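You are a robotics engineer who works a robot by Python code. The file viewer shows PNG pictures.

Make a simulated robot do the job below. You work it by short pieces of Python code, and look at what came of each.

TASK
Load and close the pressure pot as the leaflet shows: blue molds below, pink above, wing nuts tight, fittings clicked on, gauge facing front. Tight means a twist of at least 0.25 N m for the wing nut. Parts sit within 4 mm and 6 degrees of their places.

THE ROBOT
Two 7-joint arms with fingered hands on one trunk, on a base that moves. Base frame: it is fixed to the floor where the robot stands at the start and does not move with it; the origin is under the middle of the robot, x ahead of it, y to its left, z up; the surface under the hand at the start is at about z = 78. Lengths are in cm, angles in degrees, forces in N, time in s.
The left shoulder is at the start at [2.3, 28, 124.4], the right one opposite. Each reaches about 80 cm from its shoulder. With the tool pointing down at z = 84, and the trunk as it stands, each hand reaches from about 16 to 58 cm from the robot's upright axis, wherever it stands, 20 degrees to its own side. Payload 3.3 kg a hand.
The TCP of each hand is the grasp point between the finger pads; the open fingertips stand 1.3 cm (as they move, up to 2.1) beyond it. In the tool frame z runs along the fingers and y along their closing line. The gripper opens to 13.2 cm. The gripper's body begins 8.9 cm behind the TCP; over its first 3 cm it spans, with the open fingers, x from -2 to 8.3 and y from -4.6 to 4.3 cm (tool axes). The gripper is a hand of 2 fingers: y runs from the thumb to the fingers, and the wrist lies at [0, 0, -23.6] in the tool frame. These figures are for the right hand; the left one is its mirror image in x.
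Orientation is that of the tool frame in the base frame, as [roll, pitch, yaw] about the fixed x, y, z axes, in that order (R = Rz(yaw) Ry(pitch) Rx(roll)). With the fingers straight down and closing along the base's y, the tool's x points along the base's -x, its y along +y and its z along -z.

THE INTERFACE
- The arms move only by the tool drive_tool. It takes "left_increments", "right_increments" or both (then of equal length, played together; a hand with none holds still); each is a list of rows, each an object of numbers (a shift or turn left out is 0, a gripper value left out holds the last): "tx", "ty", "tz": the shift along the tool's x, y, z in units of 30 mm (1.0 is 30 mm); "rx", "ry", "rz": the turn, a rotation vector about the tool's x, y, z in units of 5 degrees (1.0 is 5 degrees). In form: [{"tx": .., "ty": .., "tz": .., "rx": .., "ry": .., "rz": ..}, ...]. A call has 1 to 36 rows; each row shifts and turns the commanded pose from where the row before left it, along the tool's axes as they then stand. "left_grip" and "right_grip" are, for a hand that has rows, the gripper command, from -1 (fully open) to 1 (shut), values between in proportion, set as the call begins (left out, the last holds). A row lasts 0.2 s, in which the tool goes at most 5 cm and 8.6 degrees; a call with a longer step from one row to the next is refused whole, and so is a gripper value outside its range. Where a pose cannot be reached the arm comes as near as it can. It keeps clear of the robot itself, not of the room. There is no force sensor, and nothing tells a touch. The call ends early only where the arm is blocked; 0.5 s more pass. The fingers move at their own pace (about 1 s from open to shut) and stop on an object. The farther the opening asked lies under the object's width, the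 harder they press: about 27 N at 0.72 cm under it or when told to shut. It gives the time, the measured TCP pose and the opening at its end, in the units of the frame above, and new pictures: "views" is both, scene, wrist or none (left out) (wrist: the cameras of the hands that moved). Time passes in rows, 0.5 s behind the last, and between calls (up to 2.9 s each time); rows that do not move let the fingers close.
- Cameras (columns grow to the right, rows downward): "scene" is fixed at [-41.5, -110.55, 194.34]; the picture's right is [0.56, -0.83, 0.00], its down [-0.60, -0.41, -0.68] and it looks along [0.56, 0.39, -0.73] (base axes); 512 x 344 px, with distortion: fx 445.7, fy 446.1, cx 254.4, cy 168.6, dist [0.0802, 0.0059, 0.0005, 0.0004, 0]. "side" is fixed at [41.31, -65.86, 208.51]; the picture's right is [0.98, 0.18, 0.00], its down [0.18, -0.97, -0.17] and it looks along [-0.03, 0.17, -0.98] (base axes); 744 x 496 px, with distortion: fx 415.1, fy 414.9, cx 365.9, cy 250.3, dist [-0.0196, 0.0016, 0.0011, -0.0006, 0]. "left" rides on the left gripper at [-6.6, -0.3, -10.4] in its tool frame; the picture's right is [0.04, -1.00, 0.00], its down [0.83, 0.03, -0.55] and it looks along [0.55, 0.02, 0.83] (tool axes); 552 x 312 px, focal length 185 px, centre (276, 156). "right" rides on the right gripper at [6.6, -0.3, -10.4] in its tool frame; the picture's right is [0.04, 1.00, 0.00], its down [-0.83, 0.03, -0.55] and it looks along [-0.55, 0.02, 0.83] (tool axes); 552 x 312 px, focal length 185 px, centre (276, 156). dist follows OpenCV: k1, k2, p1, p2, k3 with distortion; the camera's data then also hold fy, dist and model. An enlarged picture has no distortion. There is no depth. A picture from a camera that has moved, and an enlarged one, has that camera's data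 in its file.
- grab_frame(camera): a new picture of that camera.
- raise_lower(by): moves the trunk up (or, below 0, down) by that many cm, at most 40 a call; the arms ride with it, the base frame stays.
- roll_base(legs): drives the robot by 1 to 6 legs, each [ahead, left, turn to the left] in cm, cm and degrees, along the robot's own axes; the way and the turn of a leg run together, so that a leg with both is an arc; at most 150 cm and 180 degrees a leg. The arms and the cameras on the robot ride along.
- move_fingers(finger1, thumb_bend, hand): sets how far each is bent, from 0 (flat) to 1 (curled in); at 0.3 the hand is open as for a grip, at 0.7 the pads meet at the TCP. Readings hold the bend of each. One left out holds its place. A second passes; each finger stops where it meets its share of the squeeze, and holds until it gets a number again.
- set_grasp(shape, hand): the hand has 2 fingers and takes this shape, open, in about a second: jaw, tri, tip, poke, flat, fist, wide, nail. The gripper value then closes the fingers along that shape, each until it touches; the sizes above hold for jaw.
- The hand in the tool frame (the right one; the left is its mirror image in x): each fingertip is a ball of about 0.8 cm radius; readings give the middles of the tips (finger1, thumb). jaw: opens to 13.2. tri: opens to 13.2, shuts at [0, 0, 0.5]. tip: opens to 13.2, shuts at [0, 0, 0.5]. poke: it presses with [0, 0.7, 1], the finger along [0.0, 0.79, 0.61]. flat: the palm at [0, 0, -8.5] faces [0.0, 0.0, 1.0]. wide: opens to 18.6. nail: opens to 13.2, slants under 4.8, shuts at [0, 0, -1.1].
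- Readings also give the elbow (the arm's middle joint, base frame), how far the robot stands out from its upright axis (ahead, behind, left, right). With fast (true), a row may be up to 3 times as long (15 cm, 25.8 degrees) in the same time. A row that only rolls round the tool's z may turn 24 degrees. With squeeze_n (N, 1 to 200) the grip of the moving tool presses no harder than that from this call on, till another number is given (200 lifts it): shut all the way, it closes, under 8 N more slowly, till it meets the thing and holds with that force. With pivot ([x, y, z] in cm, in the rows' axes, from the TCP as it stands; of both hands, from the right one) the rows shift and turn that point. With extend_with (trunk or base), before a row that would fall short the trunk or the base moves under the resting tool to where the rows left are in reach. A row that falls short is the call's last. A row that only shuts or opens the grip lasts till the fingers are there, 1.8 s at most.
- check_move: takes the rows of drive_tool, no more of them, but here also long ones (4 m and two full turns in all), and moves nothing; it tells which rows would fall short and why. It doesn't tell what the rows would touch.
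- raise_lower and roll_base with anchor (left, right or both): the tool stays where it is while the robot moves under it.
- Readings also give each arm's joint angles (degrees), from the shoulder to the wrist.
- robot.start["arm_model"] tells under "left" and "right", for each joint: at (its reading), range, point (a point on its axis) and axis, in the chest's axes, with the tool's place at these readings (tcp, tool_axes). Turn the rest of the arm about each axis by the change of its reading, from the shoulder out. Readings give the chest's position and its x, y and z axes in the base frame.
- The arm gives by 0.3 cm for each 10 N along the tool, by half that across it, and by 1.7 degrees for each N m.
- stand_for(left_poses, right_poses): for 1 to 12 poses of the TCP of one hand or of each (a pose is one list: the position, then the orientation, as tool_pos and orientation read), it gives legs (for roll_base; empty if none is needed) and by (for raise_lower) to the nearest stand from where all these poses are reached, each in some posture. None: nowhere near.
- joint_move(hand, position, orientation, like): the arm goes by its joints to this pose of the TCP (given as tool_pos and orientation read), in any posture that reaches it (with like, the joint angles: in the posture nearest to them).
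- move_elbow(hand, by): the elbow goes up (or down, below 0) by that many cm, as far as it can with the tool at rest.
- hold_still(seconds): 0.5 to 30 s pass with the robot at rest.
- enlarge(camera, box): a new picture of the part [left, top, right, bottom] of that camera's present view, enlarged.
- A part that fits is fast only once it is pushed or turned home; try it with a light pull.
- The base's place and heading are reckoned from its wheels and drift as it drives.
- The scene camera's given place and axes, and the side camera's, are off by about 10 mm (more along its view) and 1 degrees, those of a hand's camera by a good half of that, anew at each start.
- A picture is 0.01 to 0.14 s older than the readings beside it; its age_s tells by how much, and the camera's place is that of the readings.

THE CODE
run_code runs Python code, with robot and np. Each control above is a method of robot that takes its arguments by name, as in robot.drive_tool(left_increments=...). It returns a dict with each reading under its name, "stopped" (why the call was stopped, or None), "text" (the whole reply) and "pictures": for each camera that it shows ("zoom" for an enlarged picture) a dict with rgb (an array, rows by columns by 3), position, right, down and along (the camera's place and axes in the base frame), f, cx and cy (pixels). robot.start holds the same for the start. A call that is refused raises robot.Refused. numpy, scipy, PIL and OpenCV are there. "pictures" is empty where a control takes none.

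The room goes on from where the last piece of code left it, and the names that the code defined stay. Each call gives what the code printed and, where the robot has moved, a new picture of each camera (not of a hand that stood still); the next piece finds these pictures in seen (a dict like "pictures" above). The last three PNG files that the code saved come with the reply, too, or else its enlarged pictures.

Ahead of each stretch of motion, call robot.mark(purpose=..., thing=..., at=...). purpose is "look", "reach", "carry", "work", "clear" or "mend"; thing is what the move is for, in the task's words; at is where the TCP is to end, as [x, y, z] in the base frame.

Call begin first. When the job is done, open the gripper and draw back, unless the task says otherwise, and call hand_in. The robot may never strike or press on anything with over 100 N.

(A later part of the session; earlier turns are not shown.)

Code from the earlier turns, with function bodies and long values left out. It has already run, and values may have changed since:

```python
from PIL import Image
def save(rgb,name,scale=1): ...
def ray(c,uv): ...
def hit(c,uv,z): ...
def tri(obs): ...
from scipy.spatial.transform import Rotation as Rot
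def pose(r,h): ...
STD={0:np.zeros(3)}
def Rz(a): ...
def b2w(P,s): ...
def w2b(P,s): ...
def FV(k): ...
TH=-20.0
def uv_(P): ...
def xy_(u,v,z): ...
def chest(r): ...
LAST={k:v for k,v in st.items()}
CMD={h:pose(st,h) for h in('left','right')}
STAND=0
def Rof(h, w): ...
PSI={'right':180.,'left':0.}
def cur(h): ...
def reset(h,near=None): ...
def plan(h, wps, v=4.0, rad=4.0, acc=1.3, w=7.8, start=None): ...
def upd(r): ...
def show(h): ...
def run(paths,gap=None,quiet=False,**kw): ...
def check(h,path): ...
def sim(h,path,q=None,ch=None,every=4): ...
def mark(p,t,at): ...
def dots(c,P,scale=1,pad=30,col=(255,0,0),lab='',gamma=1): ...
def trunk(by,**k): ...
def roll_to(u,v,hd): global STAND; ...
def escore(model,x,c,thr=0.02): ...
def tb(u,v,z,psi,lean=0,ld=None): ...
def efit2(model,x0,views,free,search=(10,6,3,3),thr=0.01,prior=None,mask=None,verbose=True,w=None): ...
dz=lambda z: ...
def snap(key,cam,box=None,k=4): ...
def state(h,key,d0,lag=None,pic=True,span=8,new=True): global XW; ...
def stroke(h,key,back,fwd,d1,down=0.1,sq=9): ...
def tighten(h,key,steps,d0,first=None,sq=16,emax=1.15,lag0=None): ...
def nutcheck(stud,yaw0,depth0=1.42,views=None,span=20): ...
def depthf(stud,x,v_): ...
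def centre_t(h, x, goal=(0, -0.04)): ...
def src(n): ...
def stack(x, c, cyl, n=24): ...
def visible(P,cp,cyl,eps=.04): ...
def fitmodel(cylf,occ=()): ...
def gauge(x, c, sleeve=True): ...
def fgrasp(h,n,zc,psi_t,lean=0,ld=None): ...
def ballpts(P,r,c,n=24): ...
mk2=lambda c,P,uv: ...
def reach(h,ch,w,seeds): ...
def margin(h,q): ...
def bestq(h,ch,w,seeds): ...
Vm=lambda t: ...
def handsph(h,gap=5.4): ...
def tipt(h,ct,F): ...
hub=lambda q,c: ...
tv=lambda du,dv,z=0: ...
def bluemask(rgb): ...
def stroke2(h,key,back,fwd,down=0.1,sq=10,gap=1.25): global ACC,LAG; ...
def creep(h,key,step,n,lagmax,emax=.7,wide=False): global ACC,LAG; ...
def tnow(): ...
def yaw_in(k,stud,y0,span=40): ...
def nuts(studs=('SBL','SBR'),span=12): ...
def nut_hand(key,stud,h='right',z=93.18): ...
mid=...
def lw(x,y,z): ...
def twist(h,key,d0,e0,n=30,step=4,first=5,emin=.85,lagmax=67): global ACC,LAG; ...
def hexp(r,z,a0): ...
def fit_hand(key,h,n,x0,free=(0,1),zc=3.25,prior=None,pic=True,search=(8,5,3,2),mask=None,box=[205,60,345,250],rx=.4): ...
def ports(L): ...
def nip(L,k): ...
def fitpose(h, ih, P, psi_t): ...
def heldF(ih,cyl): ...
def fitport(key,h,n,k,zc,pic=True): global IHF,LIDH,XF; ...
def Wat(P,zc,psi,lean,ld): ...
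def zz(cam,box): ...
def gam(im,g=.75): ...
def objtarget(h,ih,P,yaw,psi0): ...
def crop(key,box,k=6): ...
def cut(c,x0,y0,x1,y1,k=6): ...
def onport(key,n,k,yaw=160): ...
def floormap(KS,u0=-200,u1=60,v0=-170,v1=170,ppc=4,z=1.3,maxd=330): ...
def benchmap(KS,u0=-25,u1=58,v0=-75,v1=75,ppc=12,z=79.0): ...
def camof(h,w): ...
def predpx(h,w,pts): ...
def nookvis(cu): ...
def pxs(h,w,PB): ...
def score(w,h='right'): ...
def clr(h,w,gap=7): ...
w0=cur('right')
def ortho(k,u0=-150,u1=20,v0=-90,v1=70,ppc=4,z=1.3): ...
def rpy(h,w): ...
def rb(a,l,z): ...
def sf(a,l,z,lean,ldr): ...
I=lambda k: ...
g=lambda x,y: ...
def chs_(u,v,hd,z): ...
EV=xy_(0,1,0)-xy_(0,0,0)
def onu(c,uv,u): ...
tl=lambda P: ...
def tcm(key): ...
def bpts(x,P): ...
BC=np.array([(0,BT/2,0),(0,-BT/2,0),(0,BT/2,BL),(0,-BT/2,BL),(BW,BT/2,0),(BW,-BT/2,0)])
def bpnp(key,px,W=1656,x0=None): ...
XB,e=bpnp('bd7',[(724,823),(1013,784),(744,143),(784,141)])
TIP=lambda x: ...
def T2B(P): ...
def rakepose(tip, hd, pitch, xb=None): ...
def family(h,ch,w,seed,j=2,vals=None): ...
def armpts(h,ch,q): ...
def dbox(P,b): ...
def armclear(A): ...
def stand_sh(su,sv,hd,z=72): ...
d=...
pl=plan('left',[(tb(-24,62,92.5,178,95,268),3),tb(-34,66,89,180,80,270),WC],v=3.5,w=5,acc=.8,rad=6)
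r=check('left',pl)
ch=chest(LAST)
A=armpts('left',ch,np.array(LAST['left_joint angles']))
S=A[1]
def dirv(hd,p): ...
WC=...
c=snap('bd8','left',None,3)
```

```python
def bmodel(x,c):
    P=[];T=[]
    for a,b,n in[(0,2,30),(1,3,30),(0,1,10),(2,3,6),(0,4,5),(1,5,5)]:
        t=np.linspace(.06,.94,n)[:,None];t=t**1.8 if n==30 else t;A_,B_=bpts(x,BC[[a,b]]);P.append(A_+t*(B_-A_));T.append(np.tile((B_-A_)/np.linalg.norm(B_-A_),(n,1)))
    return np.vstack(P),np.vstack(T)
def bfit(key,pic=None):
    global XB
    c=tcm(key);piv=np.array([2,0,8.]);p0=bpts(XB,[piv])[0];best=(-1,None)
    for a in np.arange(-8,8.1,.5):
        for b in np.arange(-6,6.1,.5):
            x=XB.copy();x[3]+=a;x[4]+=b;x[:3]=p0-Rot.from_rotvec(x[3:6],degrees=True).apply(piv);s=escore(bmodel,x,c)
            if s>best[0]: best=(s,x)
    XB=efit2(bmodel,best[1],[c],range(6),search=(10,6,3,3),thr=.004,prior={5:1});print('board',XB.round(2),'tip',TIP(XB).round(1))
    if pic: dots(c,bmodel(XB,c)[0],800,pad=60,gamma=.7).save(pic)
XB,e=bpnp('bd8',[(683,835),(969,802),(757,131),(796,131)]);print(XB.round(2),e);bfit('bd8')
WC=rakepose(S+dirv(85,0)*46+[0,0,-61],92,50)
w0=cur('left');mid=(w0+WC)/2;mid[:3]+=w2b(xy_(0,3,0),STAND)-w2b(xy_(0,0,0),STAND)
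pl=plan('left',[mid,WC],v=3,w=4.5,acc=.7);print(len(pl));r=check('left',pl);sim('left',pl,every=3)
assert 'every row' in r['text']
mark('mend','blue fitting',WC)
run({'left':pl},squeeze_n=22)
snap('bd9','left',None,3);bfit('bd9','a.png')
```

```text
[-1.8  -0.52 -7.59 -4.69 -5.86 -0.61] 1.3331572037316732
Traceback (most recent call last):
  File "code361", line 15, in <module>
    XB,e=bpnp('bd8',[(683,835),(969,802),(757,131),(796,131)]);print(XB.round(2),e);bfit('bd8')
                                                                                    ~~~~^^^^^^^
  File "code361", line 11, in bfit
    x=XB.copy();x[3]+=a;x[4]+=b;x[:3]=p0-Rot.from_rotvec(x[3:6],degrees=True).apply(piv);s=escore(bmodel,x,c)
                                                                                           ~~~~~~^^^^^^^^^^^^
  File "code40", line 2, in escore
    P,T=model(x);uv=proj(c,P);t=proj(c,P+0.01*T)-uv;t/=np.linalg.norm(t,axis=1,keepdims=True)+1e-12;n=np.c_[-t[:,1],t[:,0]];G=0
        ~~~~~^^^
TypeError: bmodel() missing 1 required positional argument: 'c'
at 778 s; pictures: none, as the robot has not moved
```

```python
_bm=bmodel
def bmodel(x,c=None): return _bm(x,c)
bfit('bd8')
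WC=rakepose(S+dirv(85,0)*46+[0,0,-61],92,50)
w0=cur('left');mid=(w0+WC)/2;mid[:3]+=w2b(xy_(0,3,0),STAND)-w2b(xy_(0,0,0),STAND)
pl=plan('left',[mid,WC],v=3,w=4.5,acc=.7);print(len(pl));r=check('left',pl);sim('left',pl,every=3)
assert 'every row' in r['text']
mark('mend','blue fitting',WC)
run({'left':pl},squeeze_n=22)
snap('bd9','left',None,3);bfit('bd9','a.png')
```

```text
efit n [84] med 0.25 inl 0.88
board [-1.83 -0.51 -7.62 -4.76 -5.87 -0.31] tip [-3.2  2.2 25. ]
15
check 15 every row is in reach
left fingertips at the last pose, as now bent (base frame): [[-14.4, 28.2, 84.9], [-13.4, 30.4, 87.3]]
0 [ 11.3  33.1  91.9 156.5 -38.3 -86.9] [  51.   28. -101.   43.  -71.  -99.   27.] 0.01 elbow [ -9.  14. 110.]
3 [  7.1  33.4  90.9 156.5 -34.7 -78.7] [  38.   41.  -71.   66.  -82. -113.   25.] 0.01 elbow [-14.  20. 110.]
6 [  0.8  33.7  89.4 156.4 -29.3 -66.4] [  16.   53.  -45.   94.  -80. -110.   11.] 0.0 elbow [-22.  25. 110.]
9 [ -6.3  31.8  87.9 156.3 -23.9 -54. ] [ -11.   58.  -21.  115.  -70. -102.   -3.] 0.0 elbow [-29.  27. 111.]
12 [-12.6  29.6  86.6 156.2 -19.2 -43.5] [-34.  59.  -4. 128. -63. -93.  -9.] 0.0 elbow [-35.  28. 114.]
14 [-14.1  29.   86.3 156.1 -18.1 -40.9] [-39.  60.  -0. 130. -63. -90.  -8.] 0.01 elbow [-36.  29. 115.]
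left t 782.7 meas [-14.1   28.96  86.4  156.03 -17.83 -41.21] err [ 0.02 -0.09  0.14 -0.11  0.28 -0.28] gap 1.86 q [-40.9, 71.0, -10.4, 130.8, -38.9, -88.8, -15.0] elb [-32.58, 30.47, 118.66]
efit n [84] med 0.24 inl 0.88
board [-2.26 -0.11 -7.52 -2.35 -2.89 -0.22] tip [-2.   1.2 25.2]
at 783 s; pictures: scene, left, side, a.png
```

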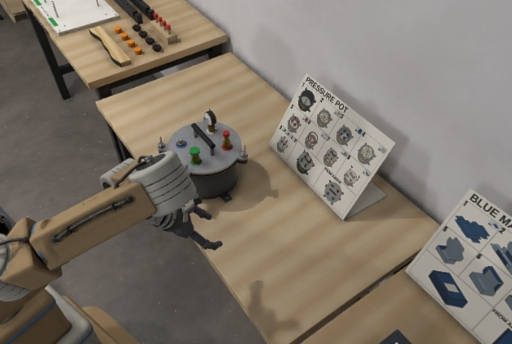

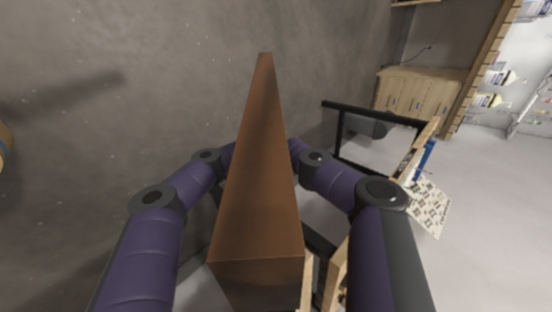

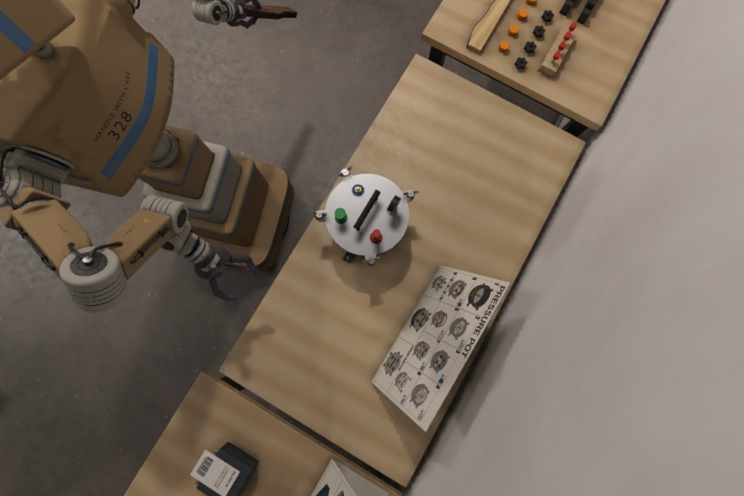

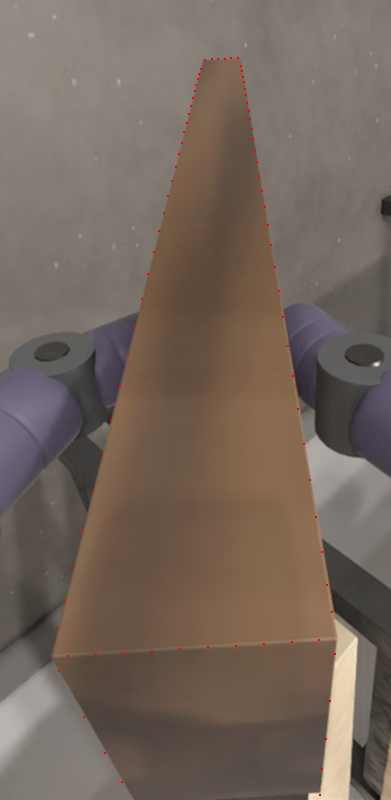

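```python
def arcsim(u,v,hd,pts,n=12):
    x,y,h=LAST['robot x, y, heading'];P=w2b(xy_(u,v,0),STAND);H=hd+TH-STD[STAND][2];th=np.radians(H-h);d=(Rz(-h)@(P-[x,y,0]))[:2]
    Vm=lambda t:np.eye(2) if abs(t)<1e-4 else np.array([[np.sin(t),-(1-np.cos(t))],[1-np.cos(t),np.sin(t)]])/t
    al=np.linalg.solve(Vm(th),d);L=(np.array(pts)-[x,y,0])@Rz(-h).T;o=[]
    for s in np.linspace(0,1,n):
        b=np.array([x,y,0])+Rz(h)@np.r_[Vm(th*s)@al*s,0];o.append(uv_(b2w(b+L@Rz(h+np.degrees(th)*s).T,STAND)))
    return np.array(o)
p,R=pose(LAST,'left');tipb=p+R@TIP(XB)
o=arcsim(-95,-33,-90,[tipb,p,pose(LAST,'right')[0]]);print(o[:,0].round(0).tolist(),o[:,2].round(0).tolist())
assert o[:,0,0].max()<-17.5
mark('mend','blue fitting',T2B(o[-1,1]))
roll_to(-95,-33,-90)
snap('bd10','left',None,3);bfit('bd10')
```

```text
[[-69.0, 60.0, 68.0], [-57.0, 56.0, 68.0], [-46.0, 50.0, 68.0], [-36.0, 42.0, 68.0], [-27.0, 32.0, 68.0], [-20.0, 21.0, 68.0], [-16.0, 9.0, 68.0], [-13.0, -4.0, 68.0], [-12.0, -17.0, 68.0], [-14.0, -30.0, 68.0], [-18.0, -42.0, 68.0], [-24.0, -54.0, 68.0]] [[-17.0, -35.0, 100.0], [-22.0, -47.0, 100.0], [-28.0, -58.0, 100.0], [-37.0, -67.0, 100.0], [-46.0, -75.0, 100.0], [-58.0, -82.0, 100.0], [-70.0, -86.0, 100.0], [-82.0, -88.0, 100.0], [-95.0, -88.0, 100.0], [-107.0, -86.0, 100.0], [-119.0, -82.0, 100.0], [-130.0, -76.0, 100.0]]
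Traceback (most recent call last):
  File "code363", line 10, in <module>
    assert o[:,0,0].max()<-17.5
           ^^^^^^^^^^^^^^^^^^^^
AssertionError
at 783 s; pictures: none, as the robot has not moved
```

```python
def legs_for(stands):
    x,y,h=LAST['robot x, y, heading'];L=[];Vm=lambda t:np.eye(2) if abs(t)<1e-4 else np.array([[np.sin(t),-(1-np.cos(t))],[1-np.cos(t),np.sin(t)]])/t;tr=[]
    for u,v,hd in stands:
        P=w2b(xy_(u,v,0),STAND);H=hd+TH-STD[STAND][2];H=h+(H-h+180)%360-180 if abs(H-h)>181 else H;th=np.radians(H-h);al=np.linalg.solve(Vm(th),(Rz(-h)@(P-[x,y,0]))[:2])
        for s in np.linspace(0,1,10)[1:]: tr.append((np.array([x,y,0])+Rz(h)@np.r_[Vm(th*s)@al*s,0],h+np.degrees(th)*s))
        L.append([round(float(al[0]),2),round(float(al[1]),2),round(float(H-h),2)]);x,y,h=P[0],P[1],H
    return L,tr
def sweep(stands,pts):
    x,y,h=LAST['robot x, y, heading'];Lc=(np.array(pts)-[x,y,0])@Rz(-h).T;return np.array([uv_(b2w(b+Lc@Rz(a).T,STAND)) for b,a in legs_for(stands)[1]])
def roll_path(stands,**k):
    global STAND
    h0=LAST['robot x, y, heading'][2];L=legs_for(stands)[0];print('legs',L);r=robot.roll_base(legs=L,**k);upd(r)
    dh=sum(l[2] for l in L);h1=LAST['robot x, y, heading'][2];dh+=(h1-h0-dh+180)%360-180
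    STD[STAND+1]=STD[STAND].copy();STAND+=1;print(r['stopped'],LAST['robot x, y, heading'],'base at',uv_(b2w(np.r_[LAST['robot x, y, heading'][:2],0],STAND)).round(1),'heading',round(h1+STD[STAND][2]-TH,1))
    for hh in CMD: reset(hh,PSI[hh]+(0 if k.get('anchor') in(hh,'both') else dh));show(hh)
    return r
ST=[(-95,-19,-30),(-93,-33,-90)]
o=sweep(ST,[tipb,p]);print(o[:,0].round(0).tolist())
assert o[:,0,0].max()<-18
mark('mend','blue fitting',T2B(o[-1,1]))
roll_path(ST)
snap('bd10','left',None,3);bfit('bd10')
```

```text
[[-65.0, 59.0, 68.0], [-61.0, 56.0, 68.0], [-58.0, 54.0, 68.0], [-54.0, 51.0, 68.0], [-51.0, 48.0, 68.0], [-48.0, 44.0, 68.0], [-45.0, 40.0, 68.0], [-43.0, 36.0, 68.0], [-41.0, 32.0, 68.0], [-35.0, 24.0, 68.0], [-29.0, 16.0, 68.0], [-25.0, 6.0, 68.0], [-21.0, -3.0, 68.0], [-19.0, -13.0, 68.0], [-18.0, -23.0, 68.0], [-18.0, -34.0, 68.0], [-19.0, -44.0, 68.0], [-22.0, -54.0, 68.0]]
Traceback (most recent call last):
  File "code364", line 19, in <module>
    assert o[:,0,0].max()<-18
           ^^^^^^^^^^^^^^^^^^
AssertionError
at 783 s; pictures: none, as the robot has not moved
```

```python
ST=[(-96,-19,-30),(-95,-33,-90)]
o=sweep(ST,[tipb,p]);print(o[:,0,0].max())
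assert o[:,0,0].max()<-19
mark('mend','blue fitting',T2B(o[-1,1]))
roll_path(ST)
snap('bd10','left',None,3);bfit('bd10')
```

```text
-19.657910989012944
legs [[-27.64, -8.62, -47.08], [13.22, -6.42, -60.0]]
None [-65.19, -34.12, -110.1] base at [-94.8 -33.3   0. ] heading -90.1
left t 787.9 meas [-19.19 -68.12  86.42  49.28 -34.17  28.98] err [0. 0. 0. 0. 0. 0.] gap 1.78 q [-41.0, 71.2, -10.5, 130.9, -38.4, -88.8, -15.1] elb [-12.62, -50.54, 118.63]
right t 787.9 meas [-112.71  -62.     99.86 -141.82   31.06   28.66] err [0. 0. 0. 0. 0. 0.] gap 7.02 q [111.9, 30.4, -133.1, 129.5, -78.2, -40.7, -47.8] elb [-112.87, -45.15, 135.77]
efit n [85] med 0.22 inl 0.92
board [-2.26 -0.17 -7.45 -2.55 -3.34 -0.26] tip [-2.2  1.3 25.3]
at 788 s; pictures: scene, right, left, side, 5287_zoom.png, 5288_zoom.png, 5289_zoom.png
```

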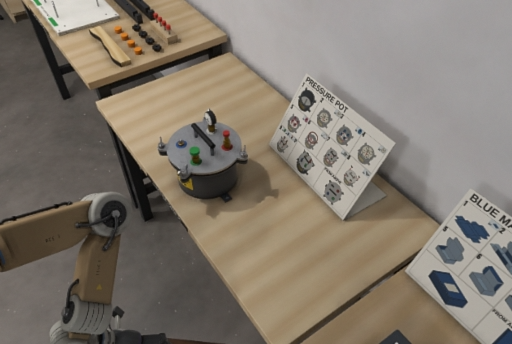

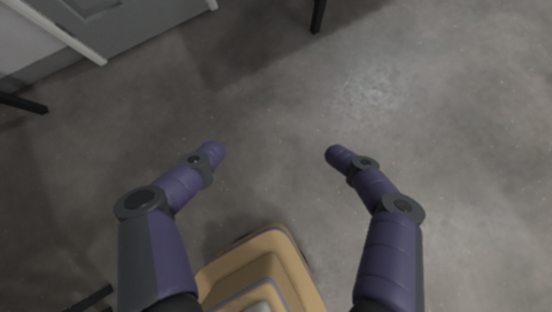

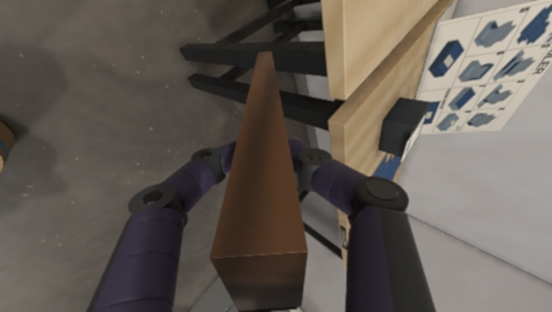

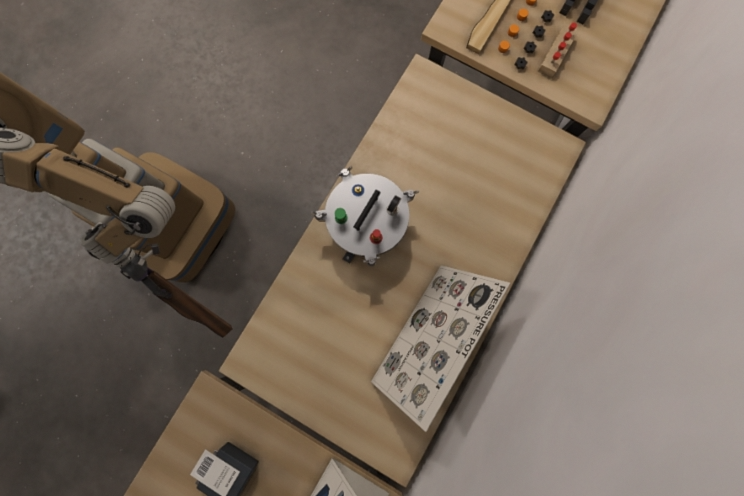

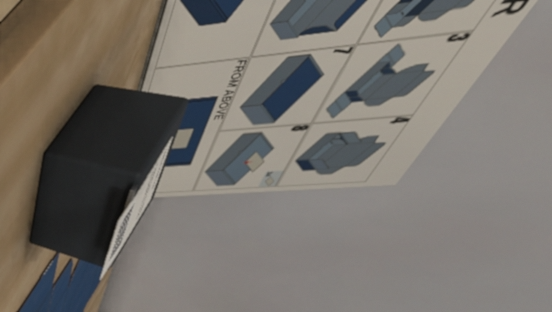

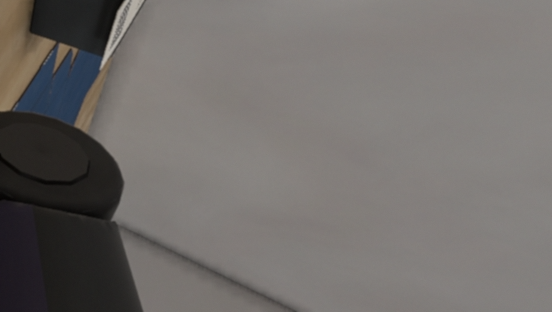

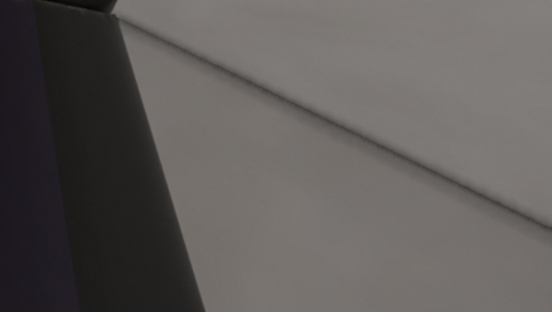

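```python
mark('mend','blue fitting',cur('left')+dz(-30))
trunk(-30);show('left');show('right')
snap('bd11','left',None,3.5);bfit('bd11')
gam(I('bd10'),.6).save('a.png');gam(I('bd11'),.6).save('b.png')
```

```text
chest [-66.01, -36.69, 97.72] [-0.3402, -0.9299, -0.1397] [-26.1, 50.0]
left t 791.9 meas [-19.22 -68.16  56.43  49.42 -34.17  28.98] err [0. 0. 0. 0. 0. 0.] gap 1.76 q [-31.4, 79.4, -22.3, 133.6, -38.3, -89.9, -2.8] elb [-13.22, -55.64, 91.02]
right t 791.9 meas [-112.64  -61.88   69.94 -141.78   31.07   28.81] err [0. 0. 0. 0. 0. 0.] gap 7.02 q [119.8, 27.9, -134.0, 137.1, -84.3, -41.0, -35.6] elb [-112.69, -48.18, 105.64]
efit n [85] med 0.27 inl 0.9
board [-2.45 -0.56 -7.36 -5.21 -1.86 -0.16] tip [-1.6  2.4 25.3]
at 792 s; pictures: scene, right, left, side, a.png, b.png
```

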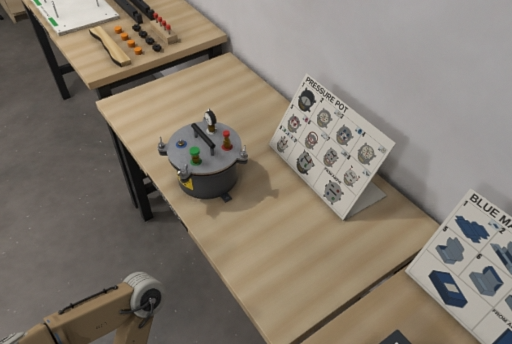

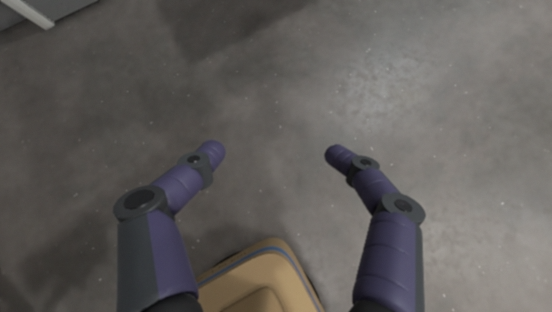

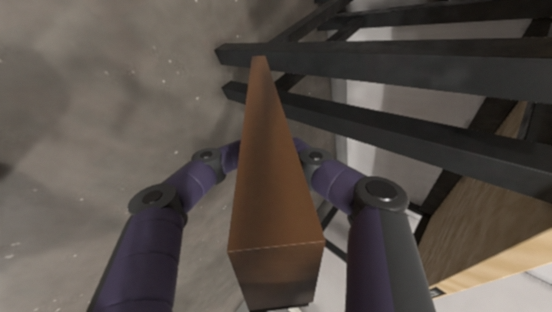

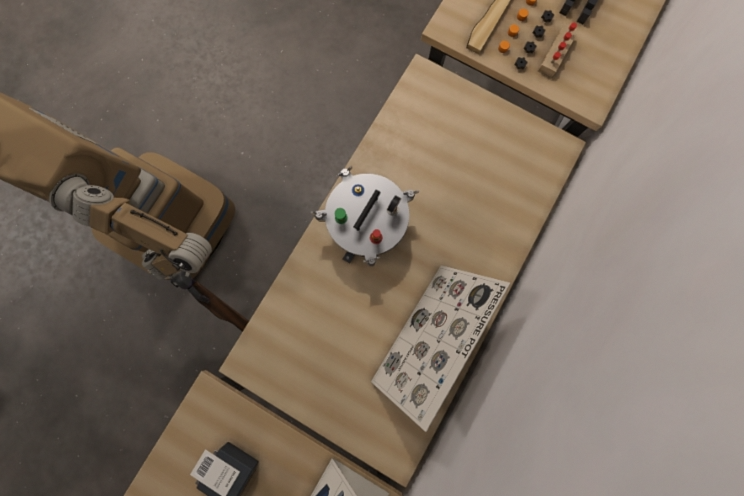

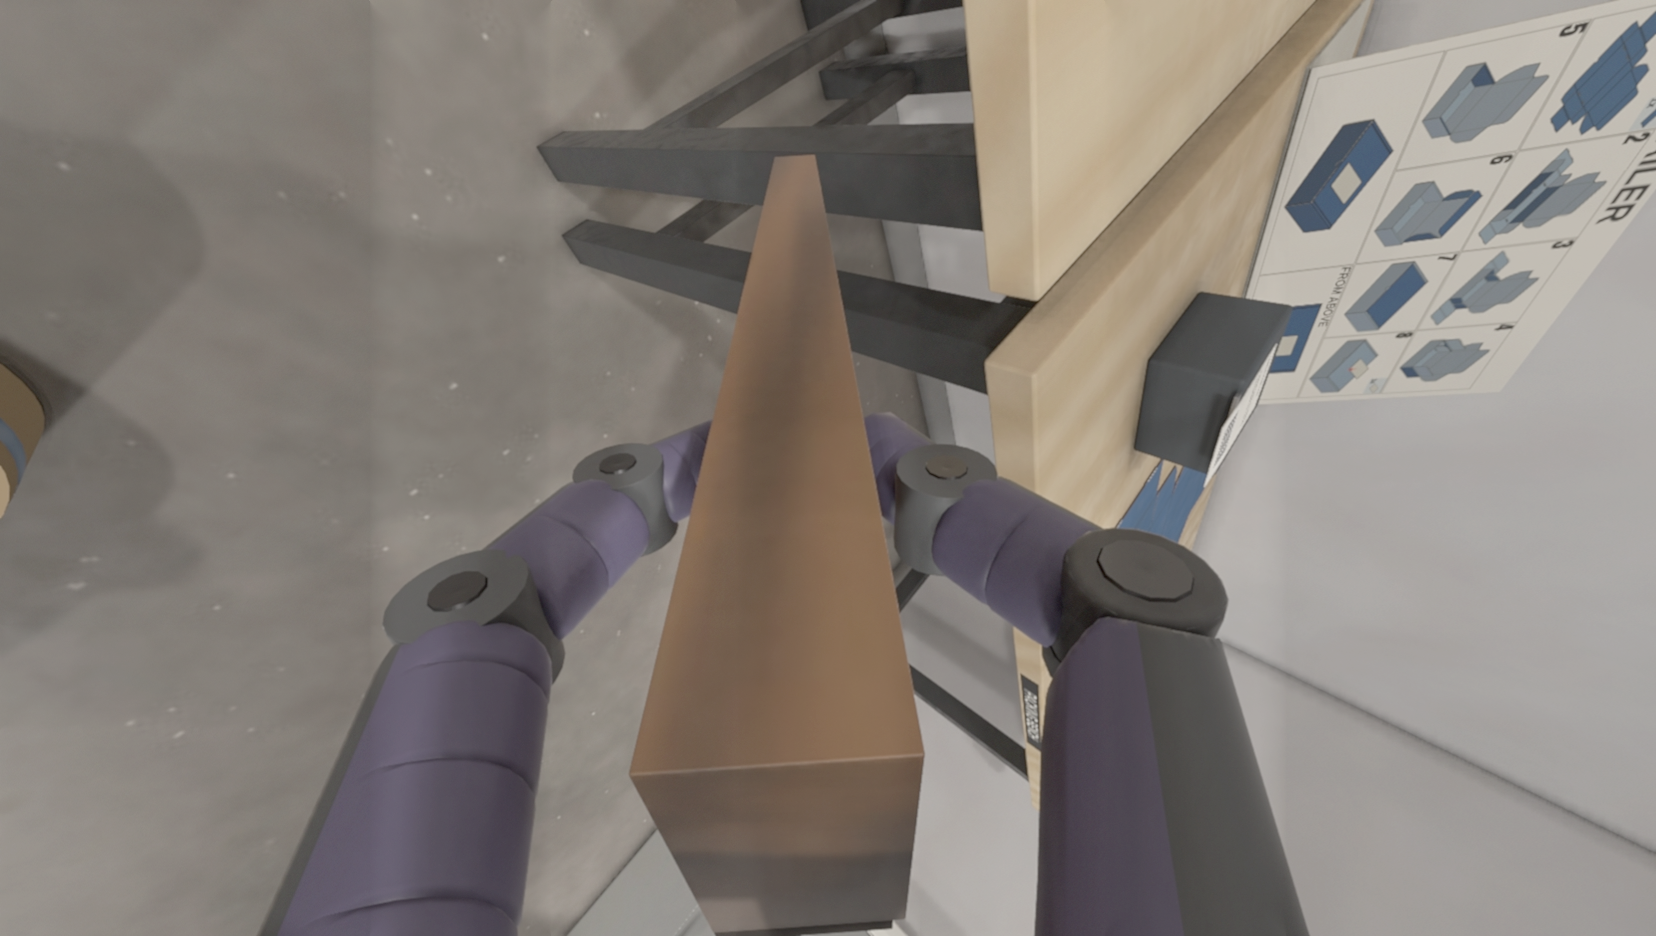

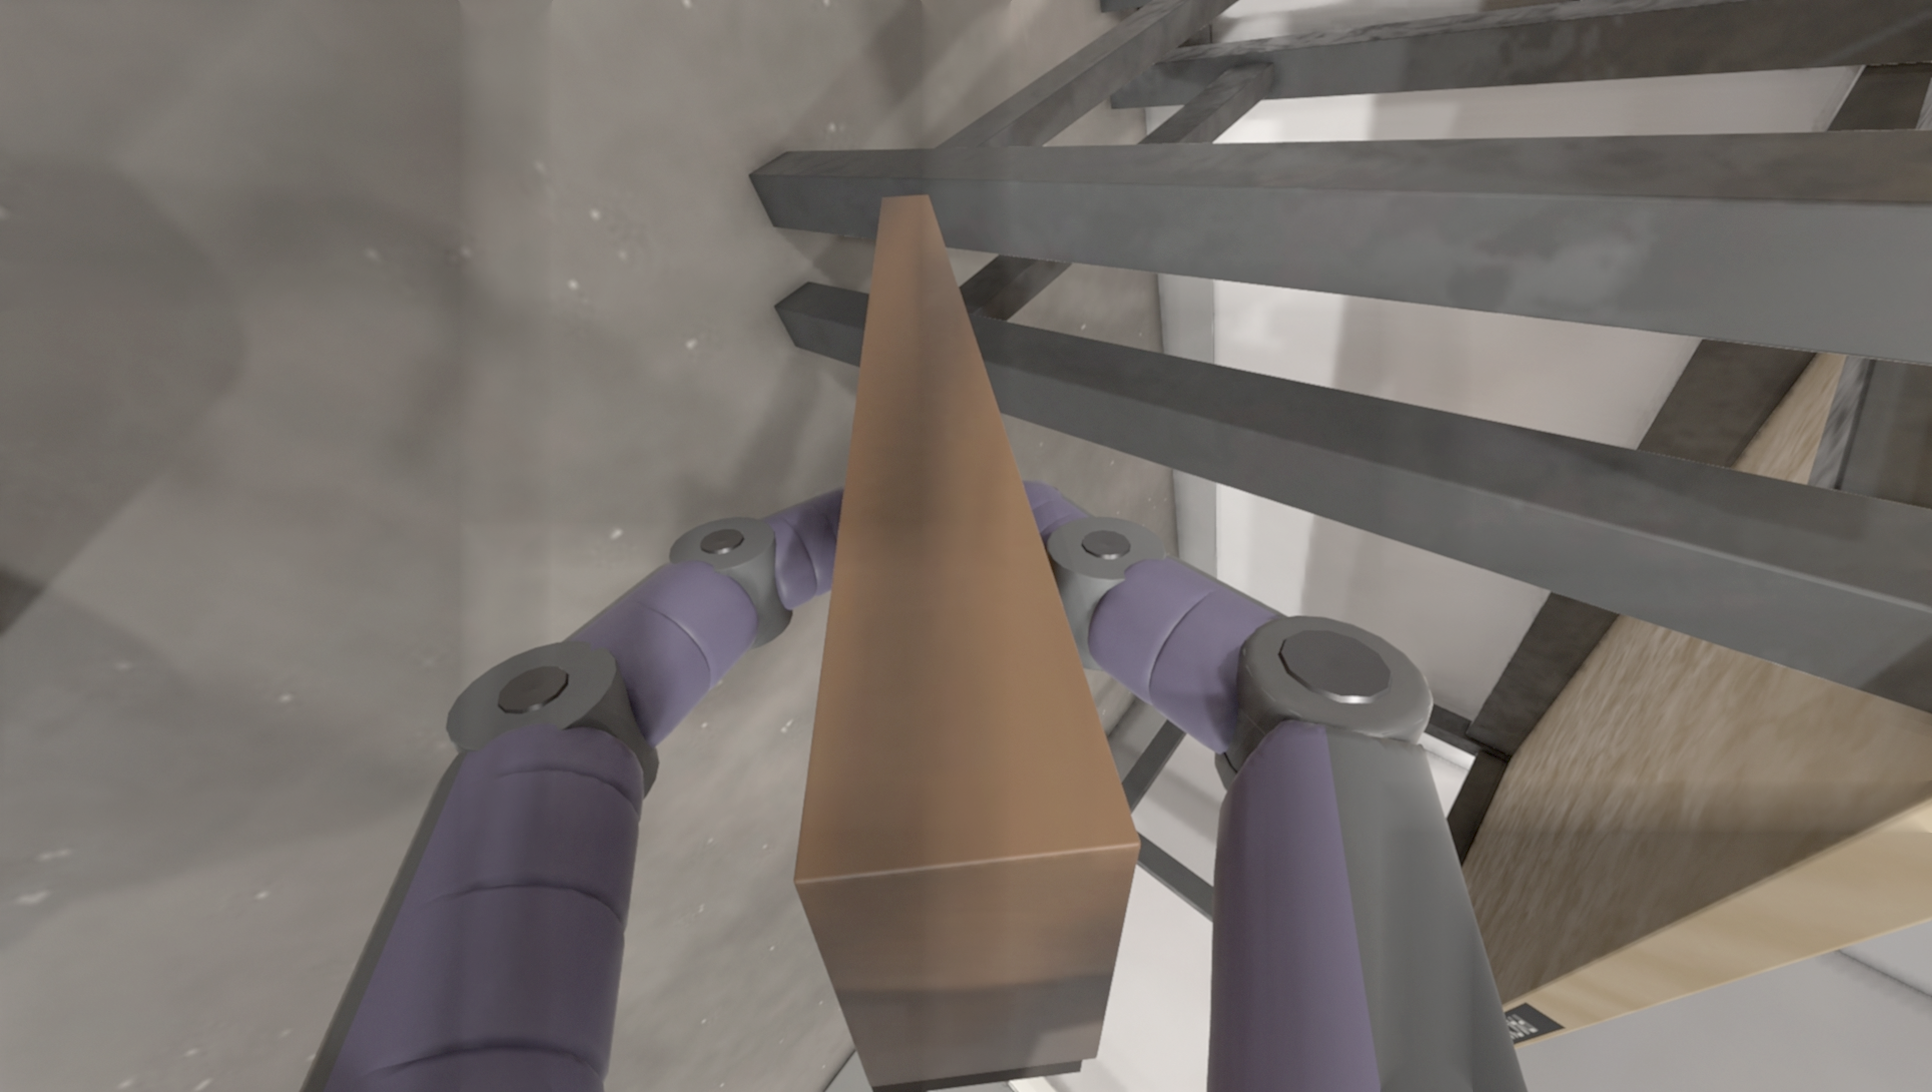

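```python
a,b=FV('bd10'),FV('bd11');ka=a['rgb'].shape[1]/1656;kb=b['rgb'].shape[1]/1932
sdc=snap('_c','side',[195,345,255,395],6);Image.fromarray(np.asarray(sdc['rgb']).astype(np.uint8)).resize((1080,900),Image.BICUBIC).save('a.png');print(sdc['rgb'].shape)
print('corner top',uv_(hit(a,np.array((1034,302))*ka,78.08)).round(1),'nb corner',uv_(hit(a,np.array((1035,375))*ka,82)).round(1))
for nm,pa,pb in [('legF near-left',(537,148),(749,176)),('legF far-left',(563,131),(787,151)),('legF near-right',(558,180),(774,226)),('nb leg',(562,236),(775,306)),('nb rear',(820,72),None)]:
    o=[uv_(hit(a,np.array(pa)*ka,0)).round(1)]
    if pb: o+=[uv_(hit(b,np.array(pb)*kb,0)).round(1),uv_(tri([(a,np.array(pa)*ka),(b,np.array(pb)*kb)])[0]).round(1)]
    print(nm,o)
def onv(c,uv,v): d=ray(c,uv);cp=np.array(c['position']);return uv_(cp+d*((v-uv_(cp)[1])/(d@EV)))
for px in[(935,149),(1150,3),(975,147),(1043,146)]: print('bar',onv(b,np.array(px)*kb,-56).round(1))
print('slab bottom corner',uv_(onu(a,np.array((988,291))*ka,-16.3)).round(1),uv_(onu(a,np.array((1034,302))*ka,-16.3)).round(1))
print('skirting',[uv_(hit(b,np.array(px)*kb,0)).round(1) for px in[(1145,120),(1160,300),(1175,540)]])
```

```text
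(504, 750, 3)
corner top [-16.9 -62.9  78.1] nb corner [-23.7 -61.9  82. ]
legF near-left [array([-12.7, -56.5,   0. ]), array([-12.7, -56.7,  -0. ]), array([-12.7, -56.6,   0. ])]
legF far-left [array([ -8. , -56.3,   0. ]), array([ -7.9, -56.6,   0. ]), array([ -8.3, -56.3,   0.8])]
legF near-right [array([-12.6, -61.1,   0. ]), array([-12.7, -61.4,  -0. ]), array([-12.7, -61.2,   0. ])]
nb leg [array([-16.8, -67.5,   0. ]), array([-16.8, -67.6,   0. ]), array([-17. , -67.4,   0.7])]
nb rear [array([ 43.3, -68.2,   0. ])]
bar [ -9.4 -56.   22.8]
bar [ 17.9 -56.   23.4]
bar [ -9.2 -56.   26.7]
bar [ -9.2 -56.   32.8]
slab bottom corner [-16.3 -63.2  74.5] [-16.3 -63.4  77.7]
skirting [array([ 50.4, -77.5,   0. ]), array([  50.4, -107.1,    0. ]), array([  48.4, -172.7,    0. ])]
at 792 s; pictures: a.png
```

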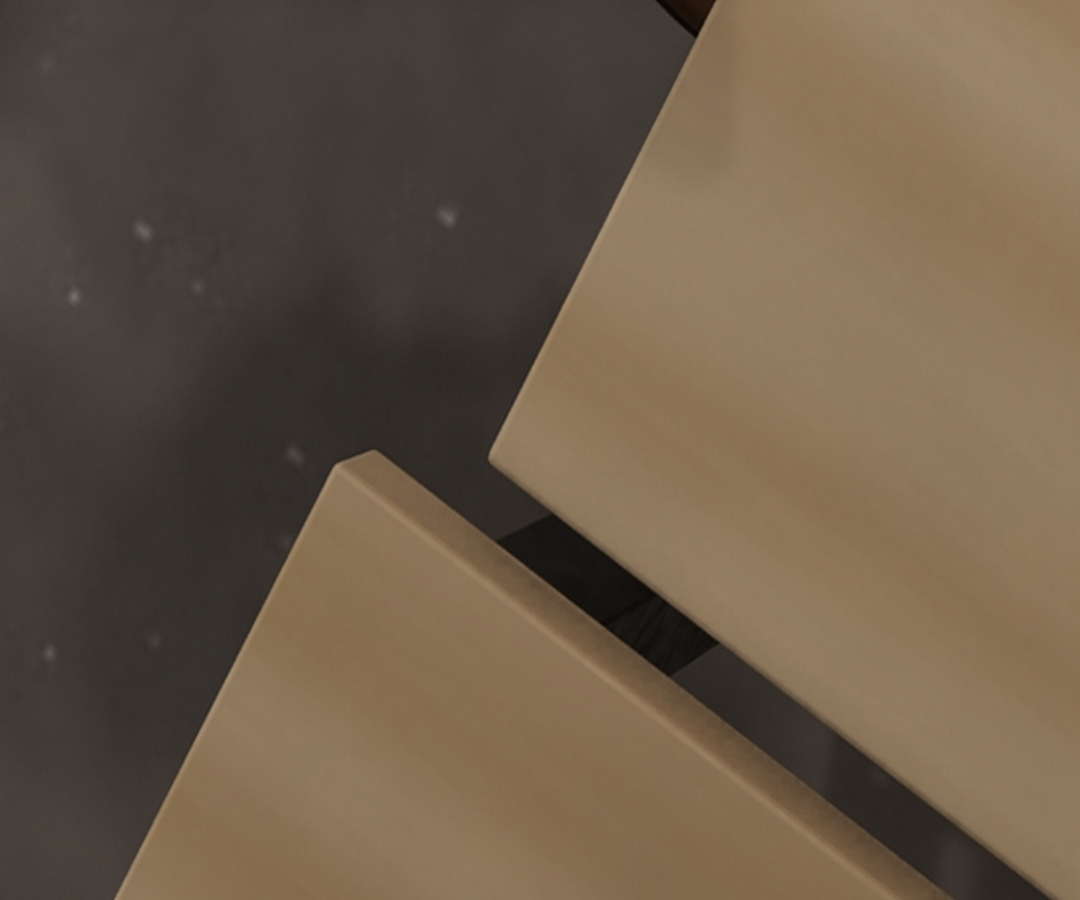

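```python
BOX={'slab':([-16.9,-63,74.4],[49.5,62,78.1]),'legF':([-12.8,-61.3,0],[-7.9,-56.4,74.5]),'legR':([42.3,-61.3,0],[47.2,-56.4,74.5]),'str':([-12,-61,22.5],[47,-56.4,28]),'siderail':([-12,-61,67],[47,-56.4,74.5]),'nb':([-21.5,-180,76.5],[50,-64,82])}
mark('mend','blue fitting',cur('left')+dz(-26))
trunk(-26);show('left');show('right');print(LAST['chest axes'],LAST['stands out'])
A=armpts('left',chest(LAST),np.array(LAST['left_joint angles']));print(A.round(1))
snap('bd12','left',None,3.5);bfit('bd12');gam(I('bd12'),.6).save('a.png')
```

```text
chest [-68.23, -42.54, 72.0] [-0.3105, -0.8476, -0.4303] [-0.1, 76.0]
left t 795.6 meas [-19.17 -68.    30.51  49.46 -34.19  29.1 ] err [0. 0. 0. 0. 0. 0.] gap 1.76 q [-8.0, 79.9, -37.7, 135.8, -61.5, -96.6, 28.0] elb [-15.23, -61.53, 64.06]
right t 795.6 meas [-112.04  -60.11   37.75 -139.96   26.9    20.07] err [0. 0. 0. 0. 0. 0.] gap 7.02 q [129.3, 20.2, -141.2, 144.0, -84.2, -42.7, -21.6] elb [-112.52, -57.3, 76.02]
[[-0.3105, -0.8476, -0.4303], [0.9392, -0.3434, -0.0013], [-0.1467, -0.4045, 0.9027]] [45.4, 31.0, 63.3, 43.5]
[[-73.2 -43.7  71.3]
 [-66.6 -43.7  71.3]
 [-58.  -42.9  70. ]
 [-38.2 -41.9  64.3]
 [-52.  -48.3  51.3]
 [-55.5 -43.5  47.5]
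 [-51.9 -44.8  43.6]
 [-39.9 -49.3  30.7]]
efit n [85] med 0.25 inl 0.95
board [-2.46 -0.64 -7.34 -5.78 -1.5  -0.21] tip [-1.4  2.6 25.2]
at 796 s; pictures: scene, right, left, side, a.png
```

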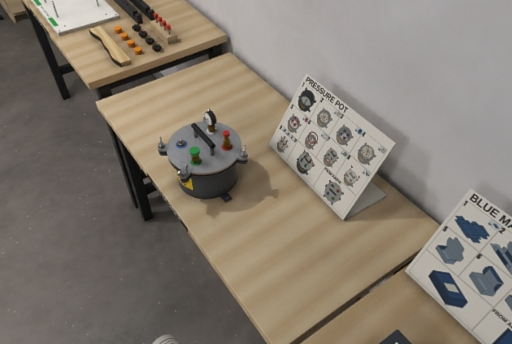

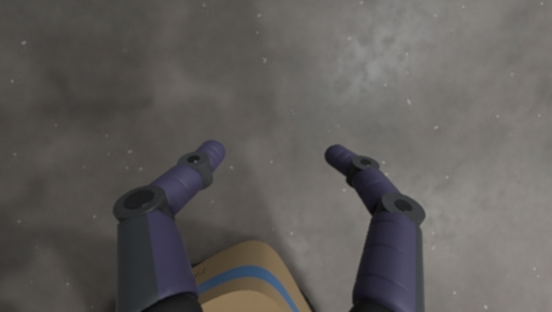

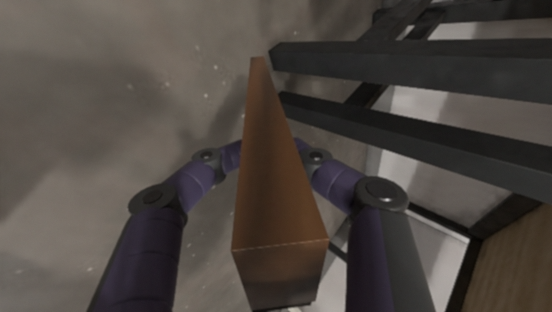

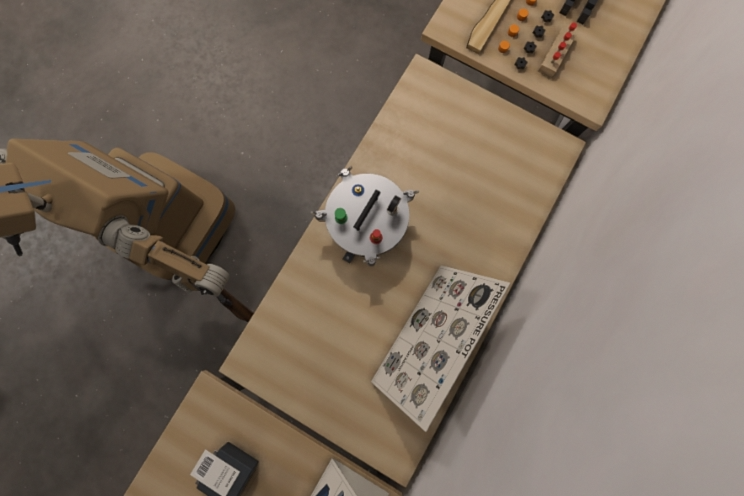

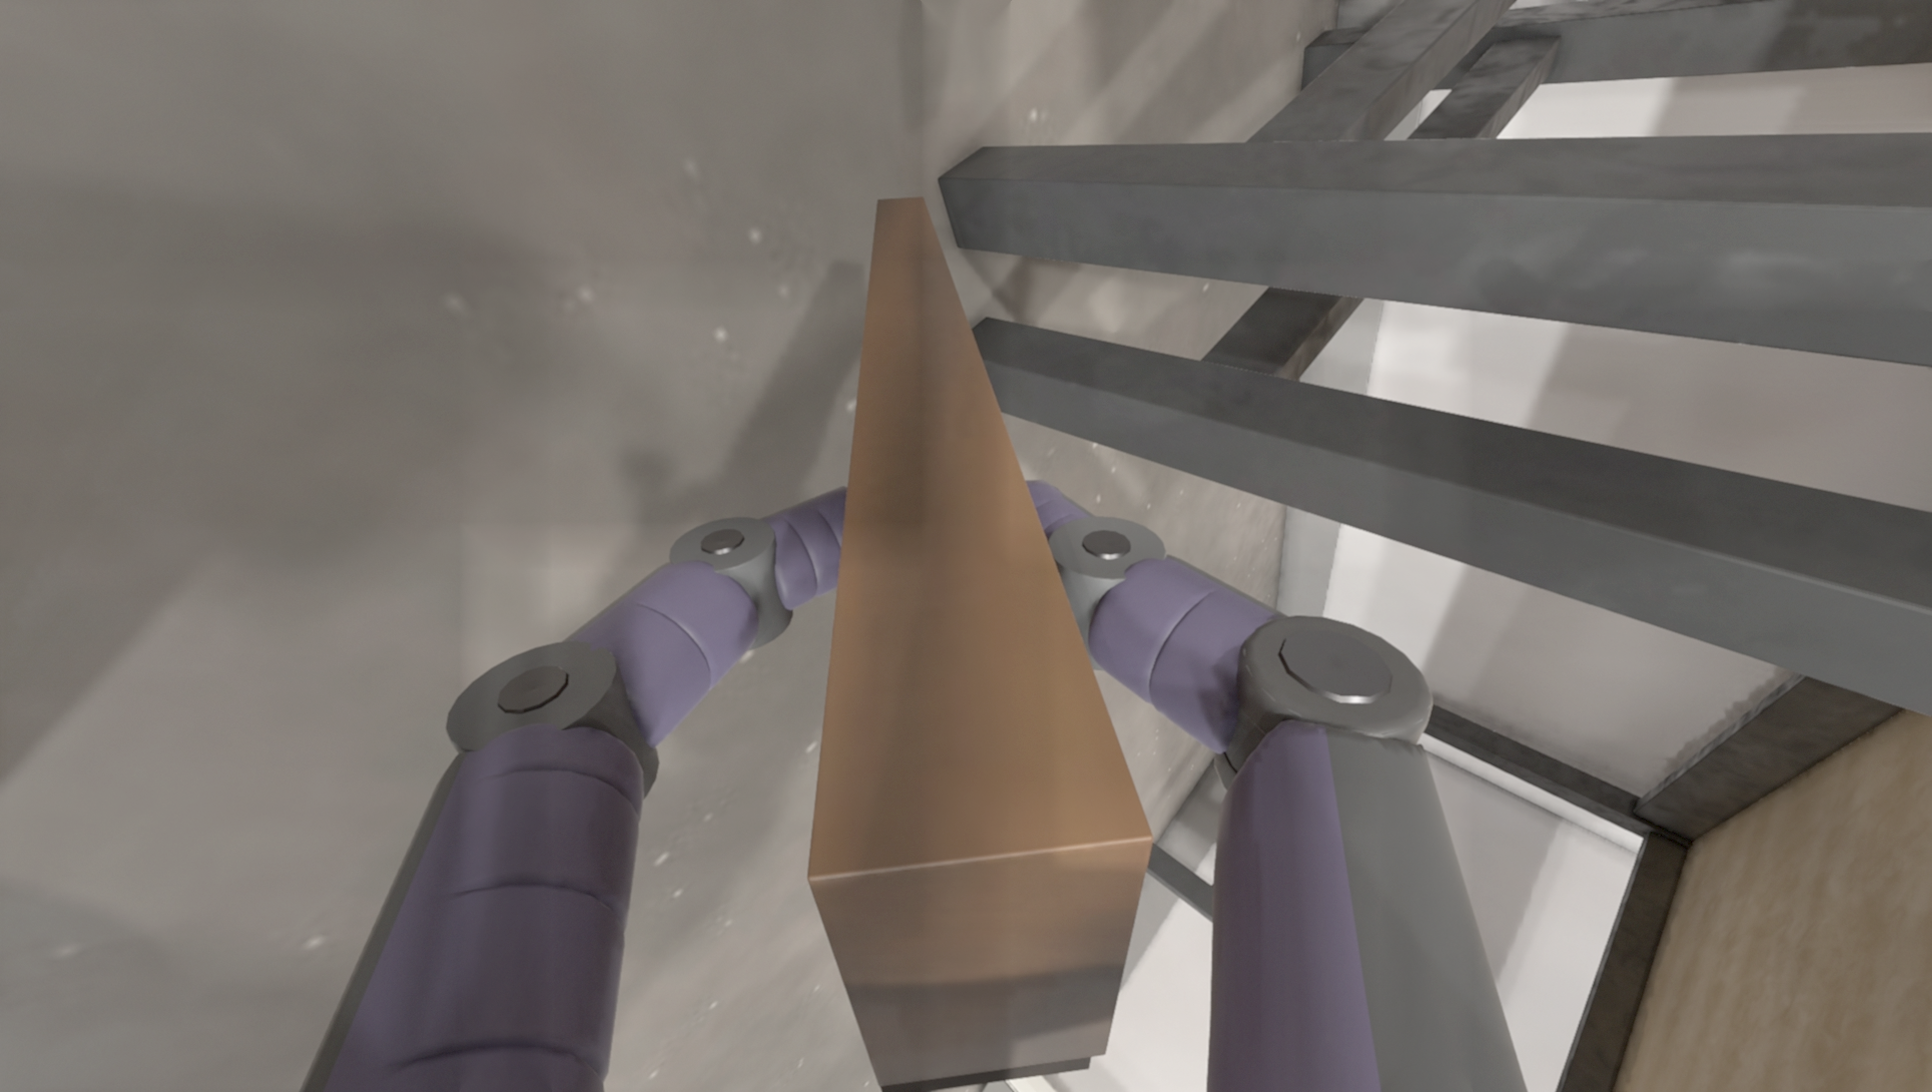

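```python
ch=chest(LAST);S=A[1]
WE=rakepose((7.3,-45.5,7),-2,42);print(uv_(b2w(WE[:3],STAND)).round(1),np.linalg.norm(uv_(b2w(WE[:3],STAND))-S))
pl=plan('left',[rakepose((-15,-46.5,11),-5,47),WE],v=3,w=4,acc=.7,rad=6);print(len(pl));r=check('left',pl);q=sim('left',pl,every=3)
def tipT(w): return uv_(b2w(w[:3]+Rof('left',w[3:])@TIP(XB),STAND))
print([tipT(w_).round(0).tolist() for w_ in pl[::2]])
for q in family('left',ch,WE,[q,[20,45,0,40,0,0,0],[-20,45,0,40,0,0,-90]],vals=np.arange(-80,81,20.)):
    A_=armpts('left',ch,q)+[39,1.5,0];print(q.round(0),'elbow',A_[3].round(0),armclear(A_))
```

```text
[-11.5 -45.7  24. ] 72.57332227577646
15
check 15 left hand would fall short: row 7, 8, 9, 10, 11, 12, 13, 14, 15 (row 7: joint 3 at its end (1 is at the shoulder); short by 2.1 cm and 1.0 degrees; another posture of the arm reaches the last pose; with extend_with the robot looks for a place from which the rows are in reach)
left fingertips at the last pose, as now bent (base frame): [[8.2, -74.2, 22.3], [10.0, -75.0, 25.0]]
0 [-18.8 -68.   30.5  50.1 -34.6  28.8] [ -8.  80. -38. 135. -61. -96.  28.] 0.0 elbow [-15. -61.  64.]
3 [-15.2 -67.7  30.1  56.  -38.6  25.7] [ -7.  82. -38. 130. -65. -91.  37.] 0.02 elbow [-15. -62.  65.]
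6 [ -7.8 -68.4  28.8  63.6 -44.3  21.9] [  85.   72. -145.  115.  -70.  -79.   71.] 0.86 elbow [-19. -70.  64.]
9 [  0.3 -71.2  26.5  65.2 -46.8  21.6] [  80.   89. -146.   99.    9.  -61.   -8.] 0.0 elbow [-15. -64.  68.]
12 [  7.2 -73.6  24.5  66.3 -48.8  21.5] [  73.   79. -147.   77.    1.  -47.    9.] 0.0 elbow [-17. -67.  65.]
14 [  8.9 -74.2  24.   66.5 -49.3  21.4] [  70.   76. -147.   70.    0.  -43.   14.] 0.02 elbow [-17. -67.  64.]
[[-24.0, -53.0, 11.0], [-22.0, -52.0, 11.0], [-18.0, -49.0, 11.0], [-12.0, -47.0, 10.0], [-6.0, -46.0, 9.0], [1.0, -46.0, 8.0], [5.0, -46.0, 7.0], [7.0, -45.0, 7.0]]
[ 18.  81. -80.  70.   4. -43.  -7.] elbow [  1. -42.  64.] {'slab': 4.9, 'legF': 14.4, 'legR': 19.2, 'str': 12.2, 'siderail': 14.4, 'nb': 22.7}
[  2.  80. -60.  70.   5. -43. -13.] elbow [  1. -41.  64.] {'slab': 4.9, 'legF': 15.1, 'legR': 19.2, 'str': 12.2, 'siderail': 15.2, 'nb': 22.9}
[-13.  77. -40.  70.   6. -42. -20.] elbow [  0. -39.  63.] {'slab': 5.1, 'legF': 16.0, 'legR': 19.2, 'str': 12.2, 'siderail': 16.1, 'nb': 23.1}
[-24.  71. -20.  70.   8. -41. -33.] elbow [ -0. -36.  63.] {'slab': 5.4, 'legF': 17.2, 'legR': 19.2, 'str': 12.2, 'siderail': 17.4, 'nb': 23.2}
[-28.  60.   0.  70.  10. -39. -54.] elbow [ -2. -32.  60.] {'slab': 6.5, 'legF': 19.0, 'legR': 19.2, 'str': 12.2, 'siderail': 19.3, 'nb': 23.2}
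[-22.  44.  20.  70.  10. -36. -84.] elbow [ -7. -29.  56.] {'slab': 8.6, 'legF': 20.2, 'legR': 19.2, 'str': 12.2, 'siderail': 20.7, 'nb': 23.2}
[-11.  30.  40.  70.   8. -33. 246.] elbow [-12. -30.  50.] {'slab': 10.5, 'legF': 20.3, 'legR': 19.2, 'str': 12.2, 'siderail': 21.0, 'nb': 23.2}
[  3.  20.  60.  70.   4. -31. 218.] elbow [-16. -34.  46.] {'slab': 11.1, 'legF': 18.5, 'legR': 19.2, 'str': 12.2, 'siderail': 21.0, 'nb': 23.2}
[ 18.  14.  80.  70.  -0. -30. 192.] elbow [-18. -39.  44.] {'slab': 11.1, 'legF': 15.6, 'legR': 19.2, 'str': 12.2, 'siderail': 20.5, 'nb': 23.2}
at 796 s; pictures: scene, side
```

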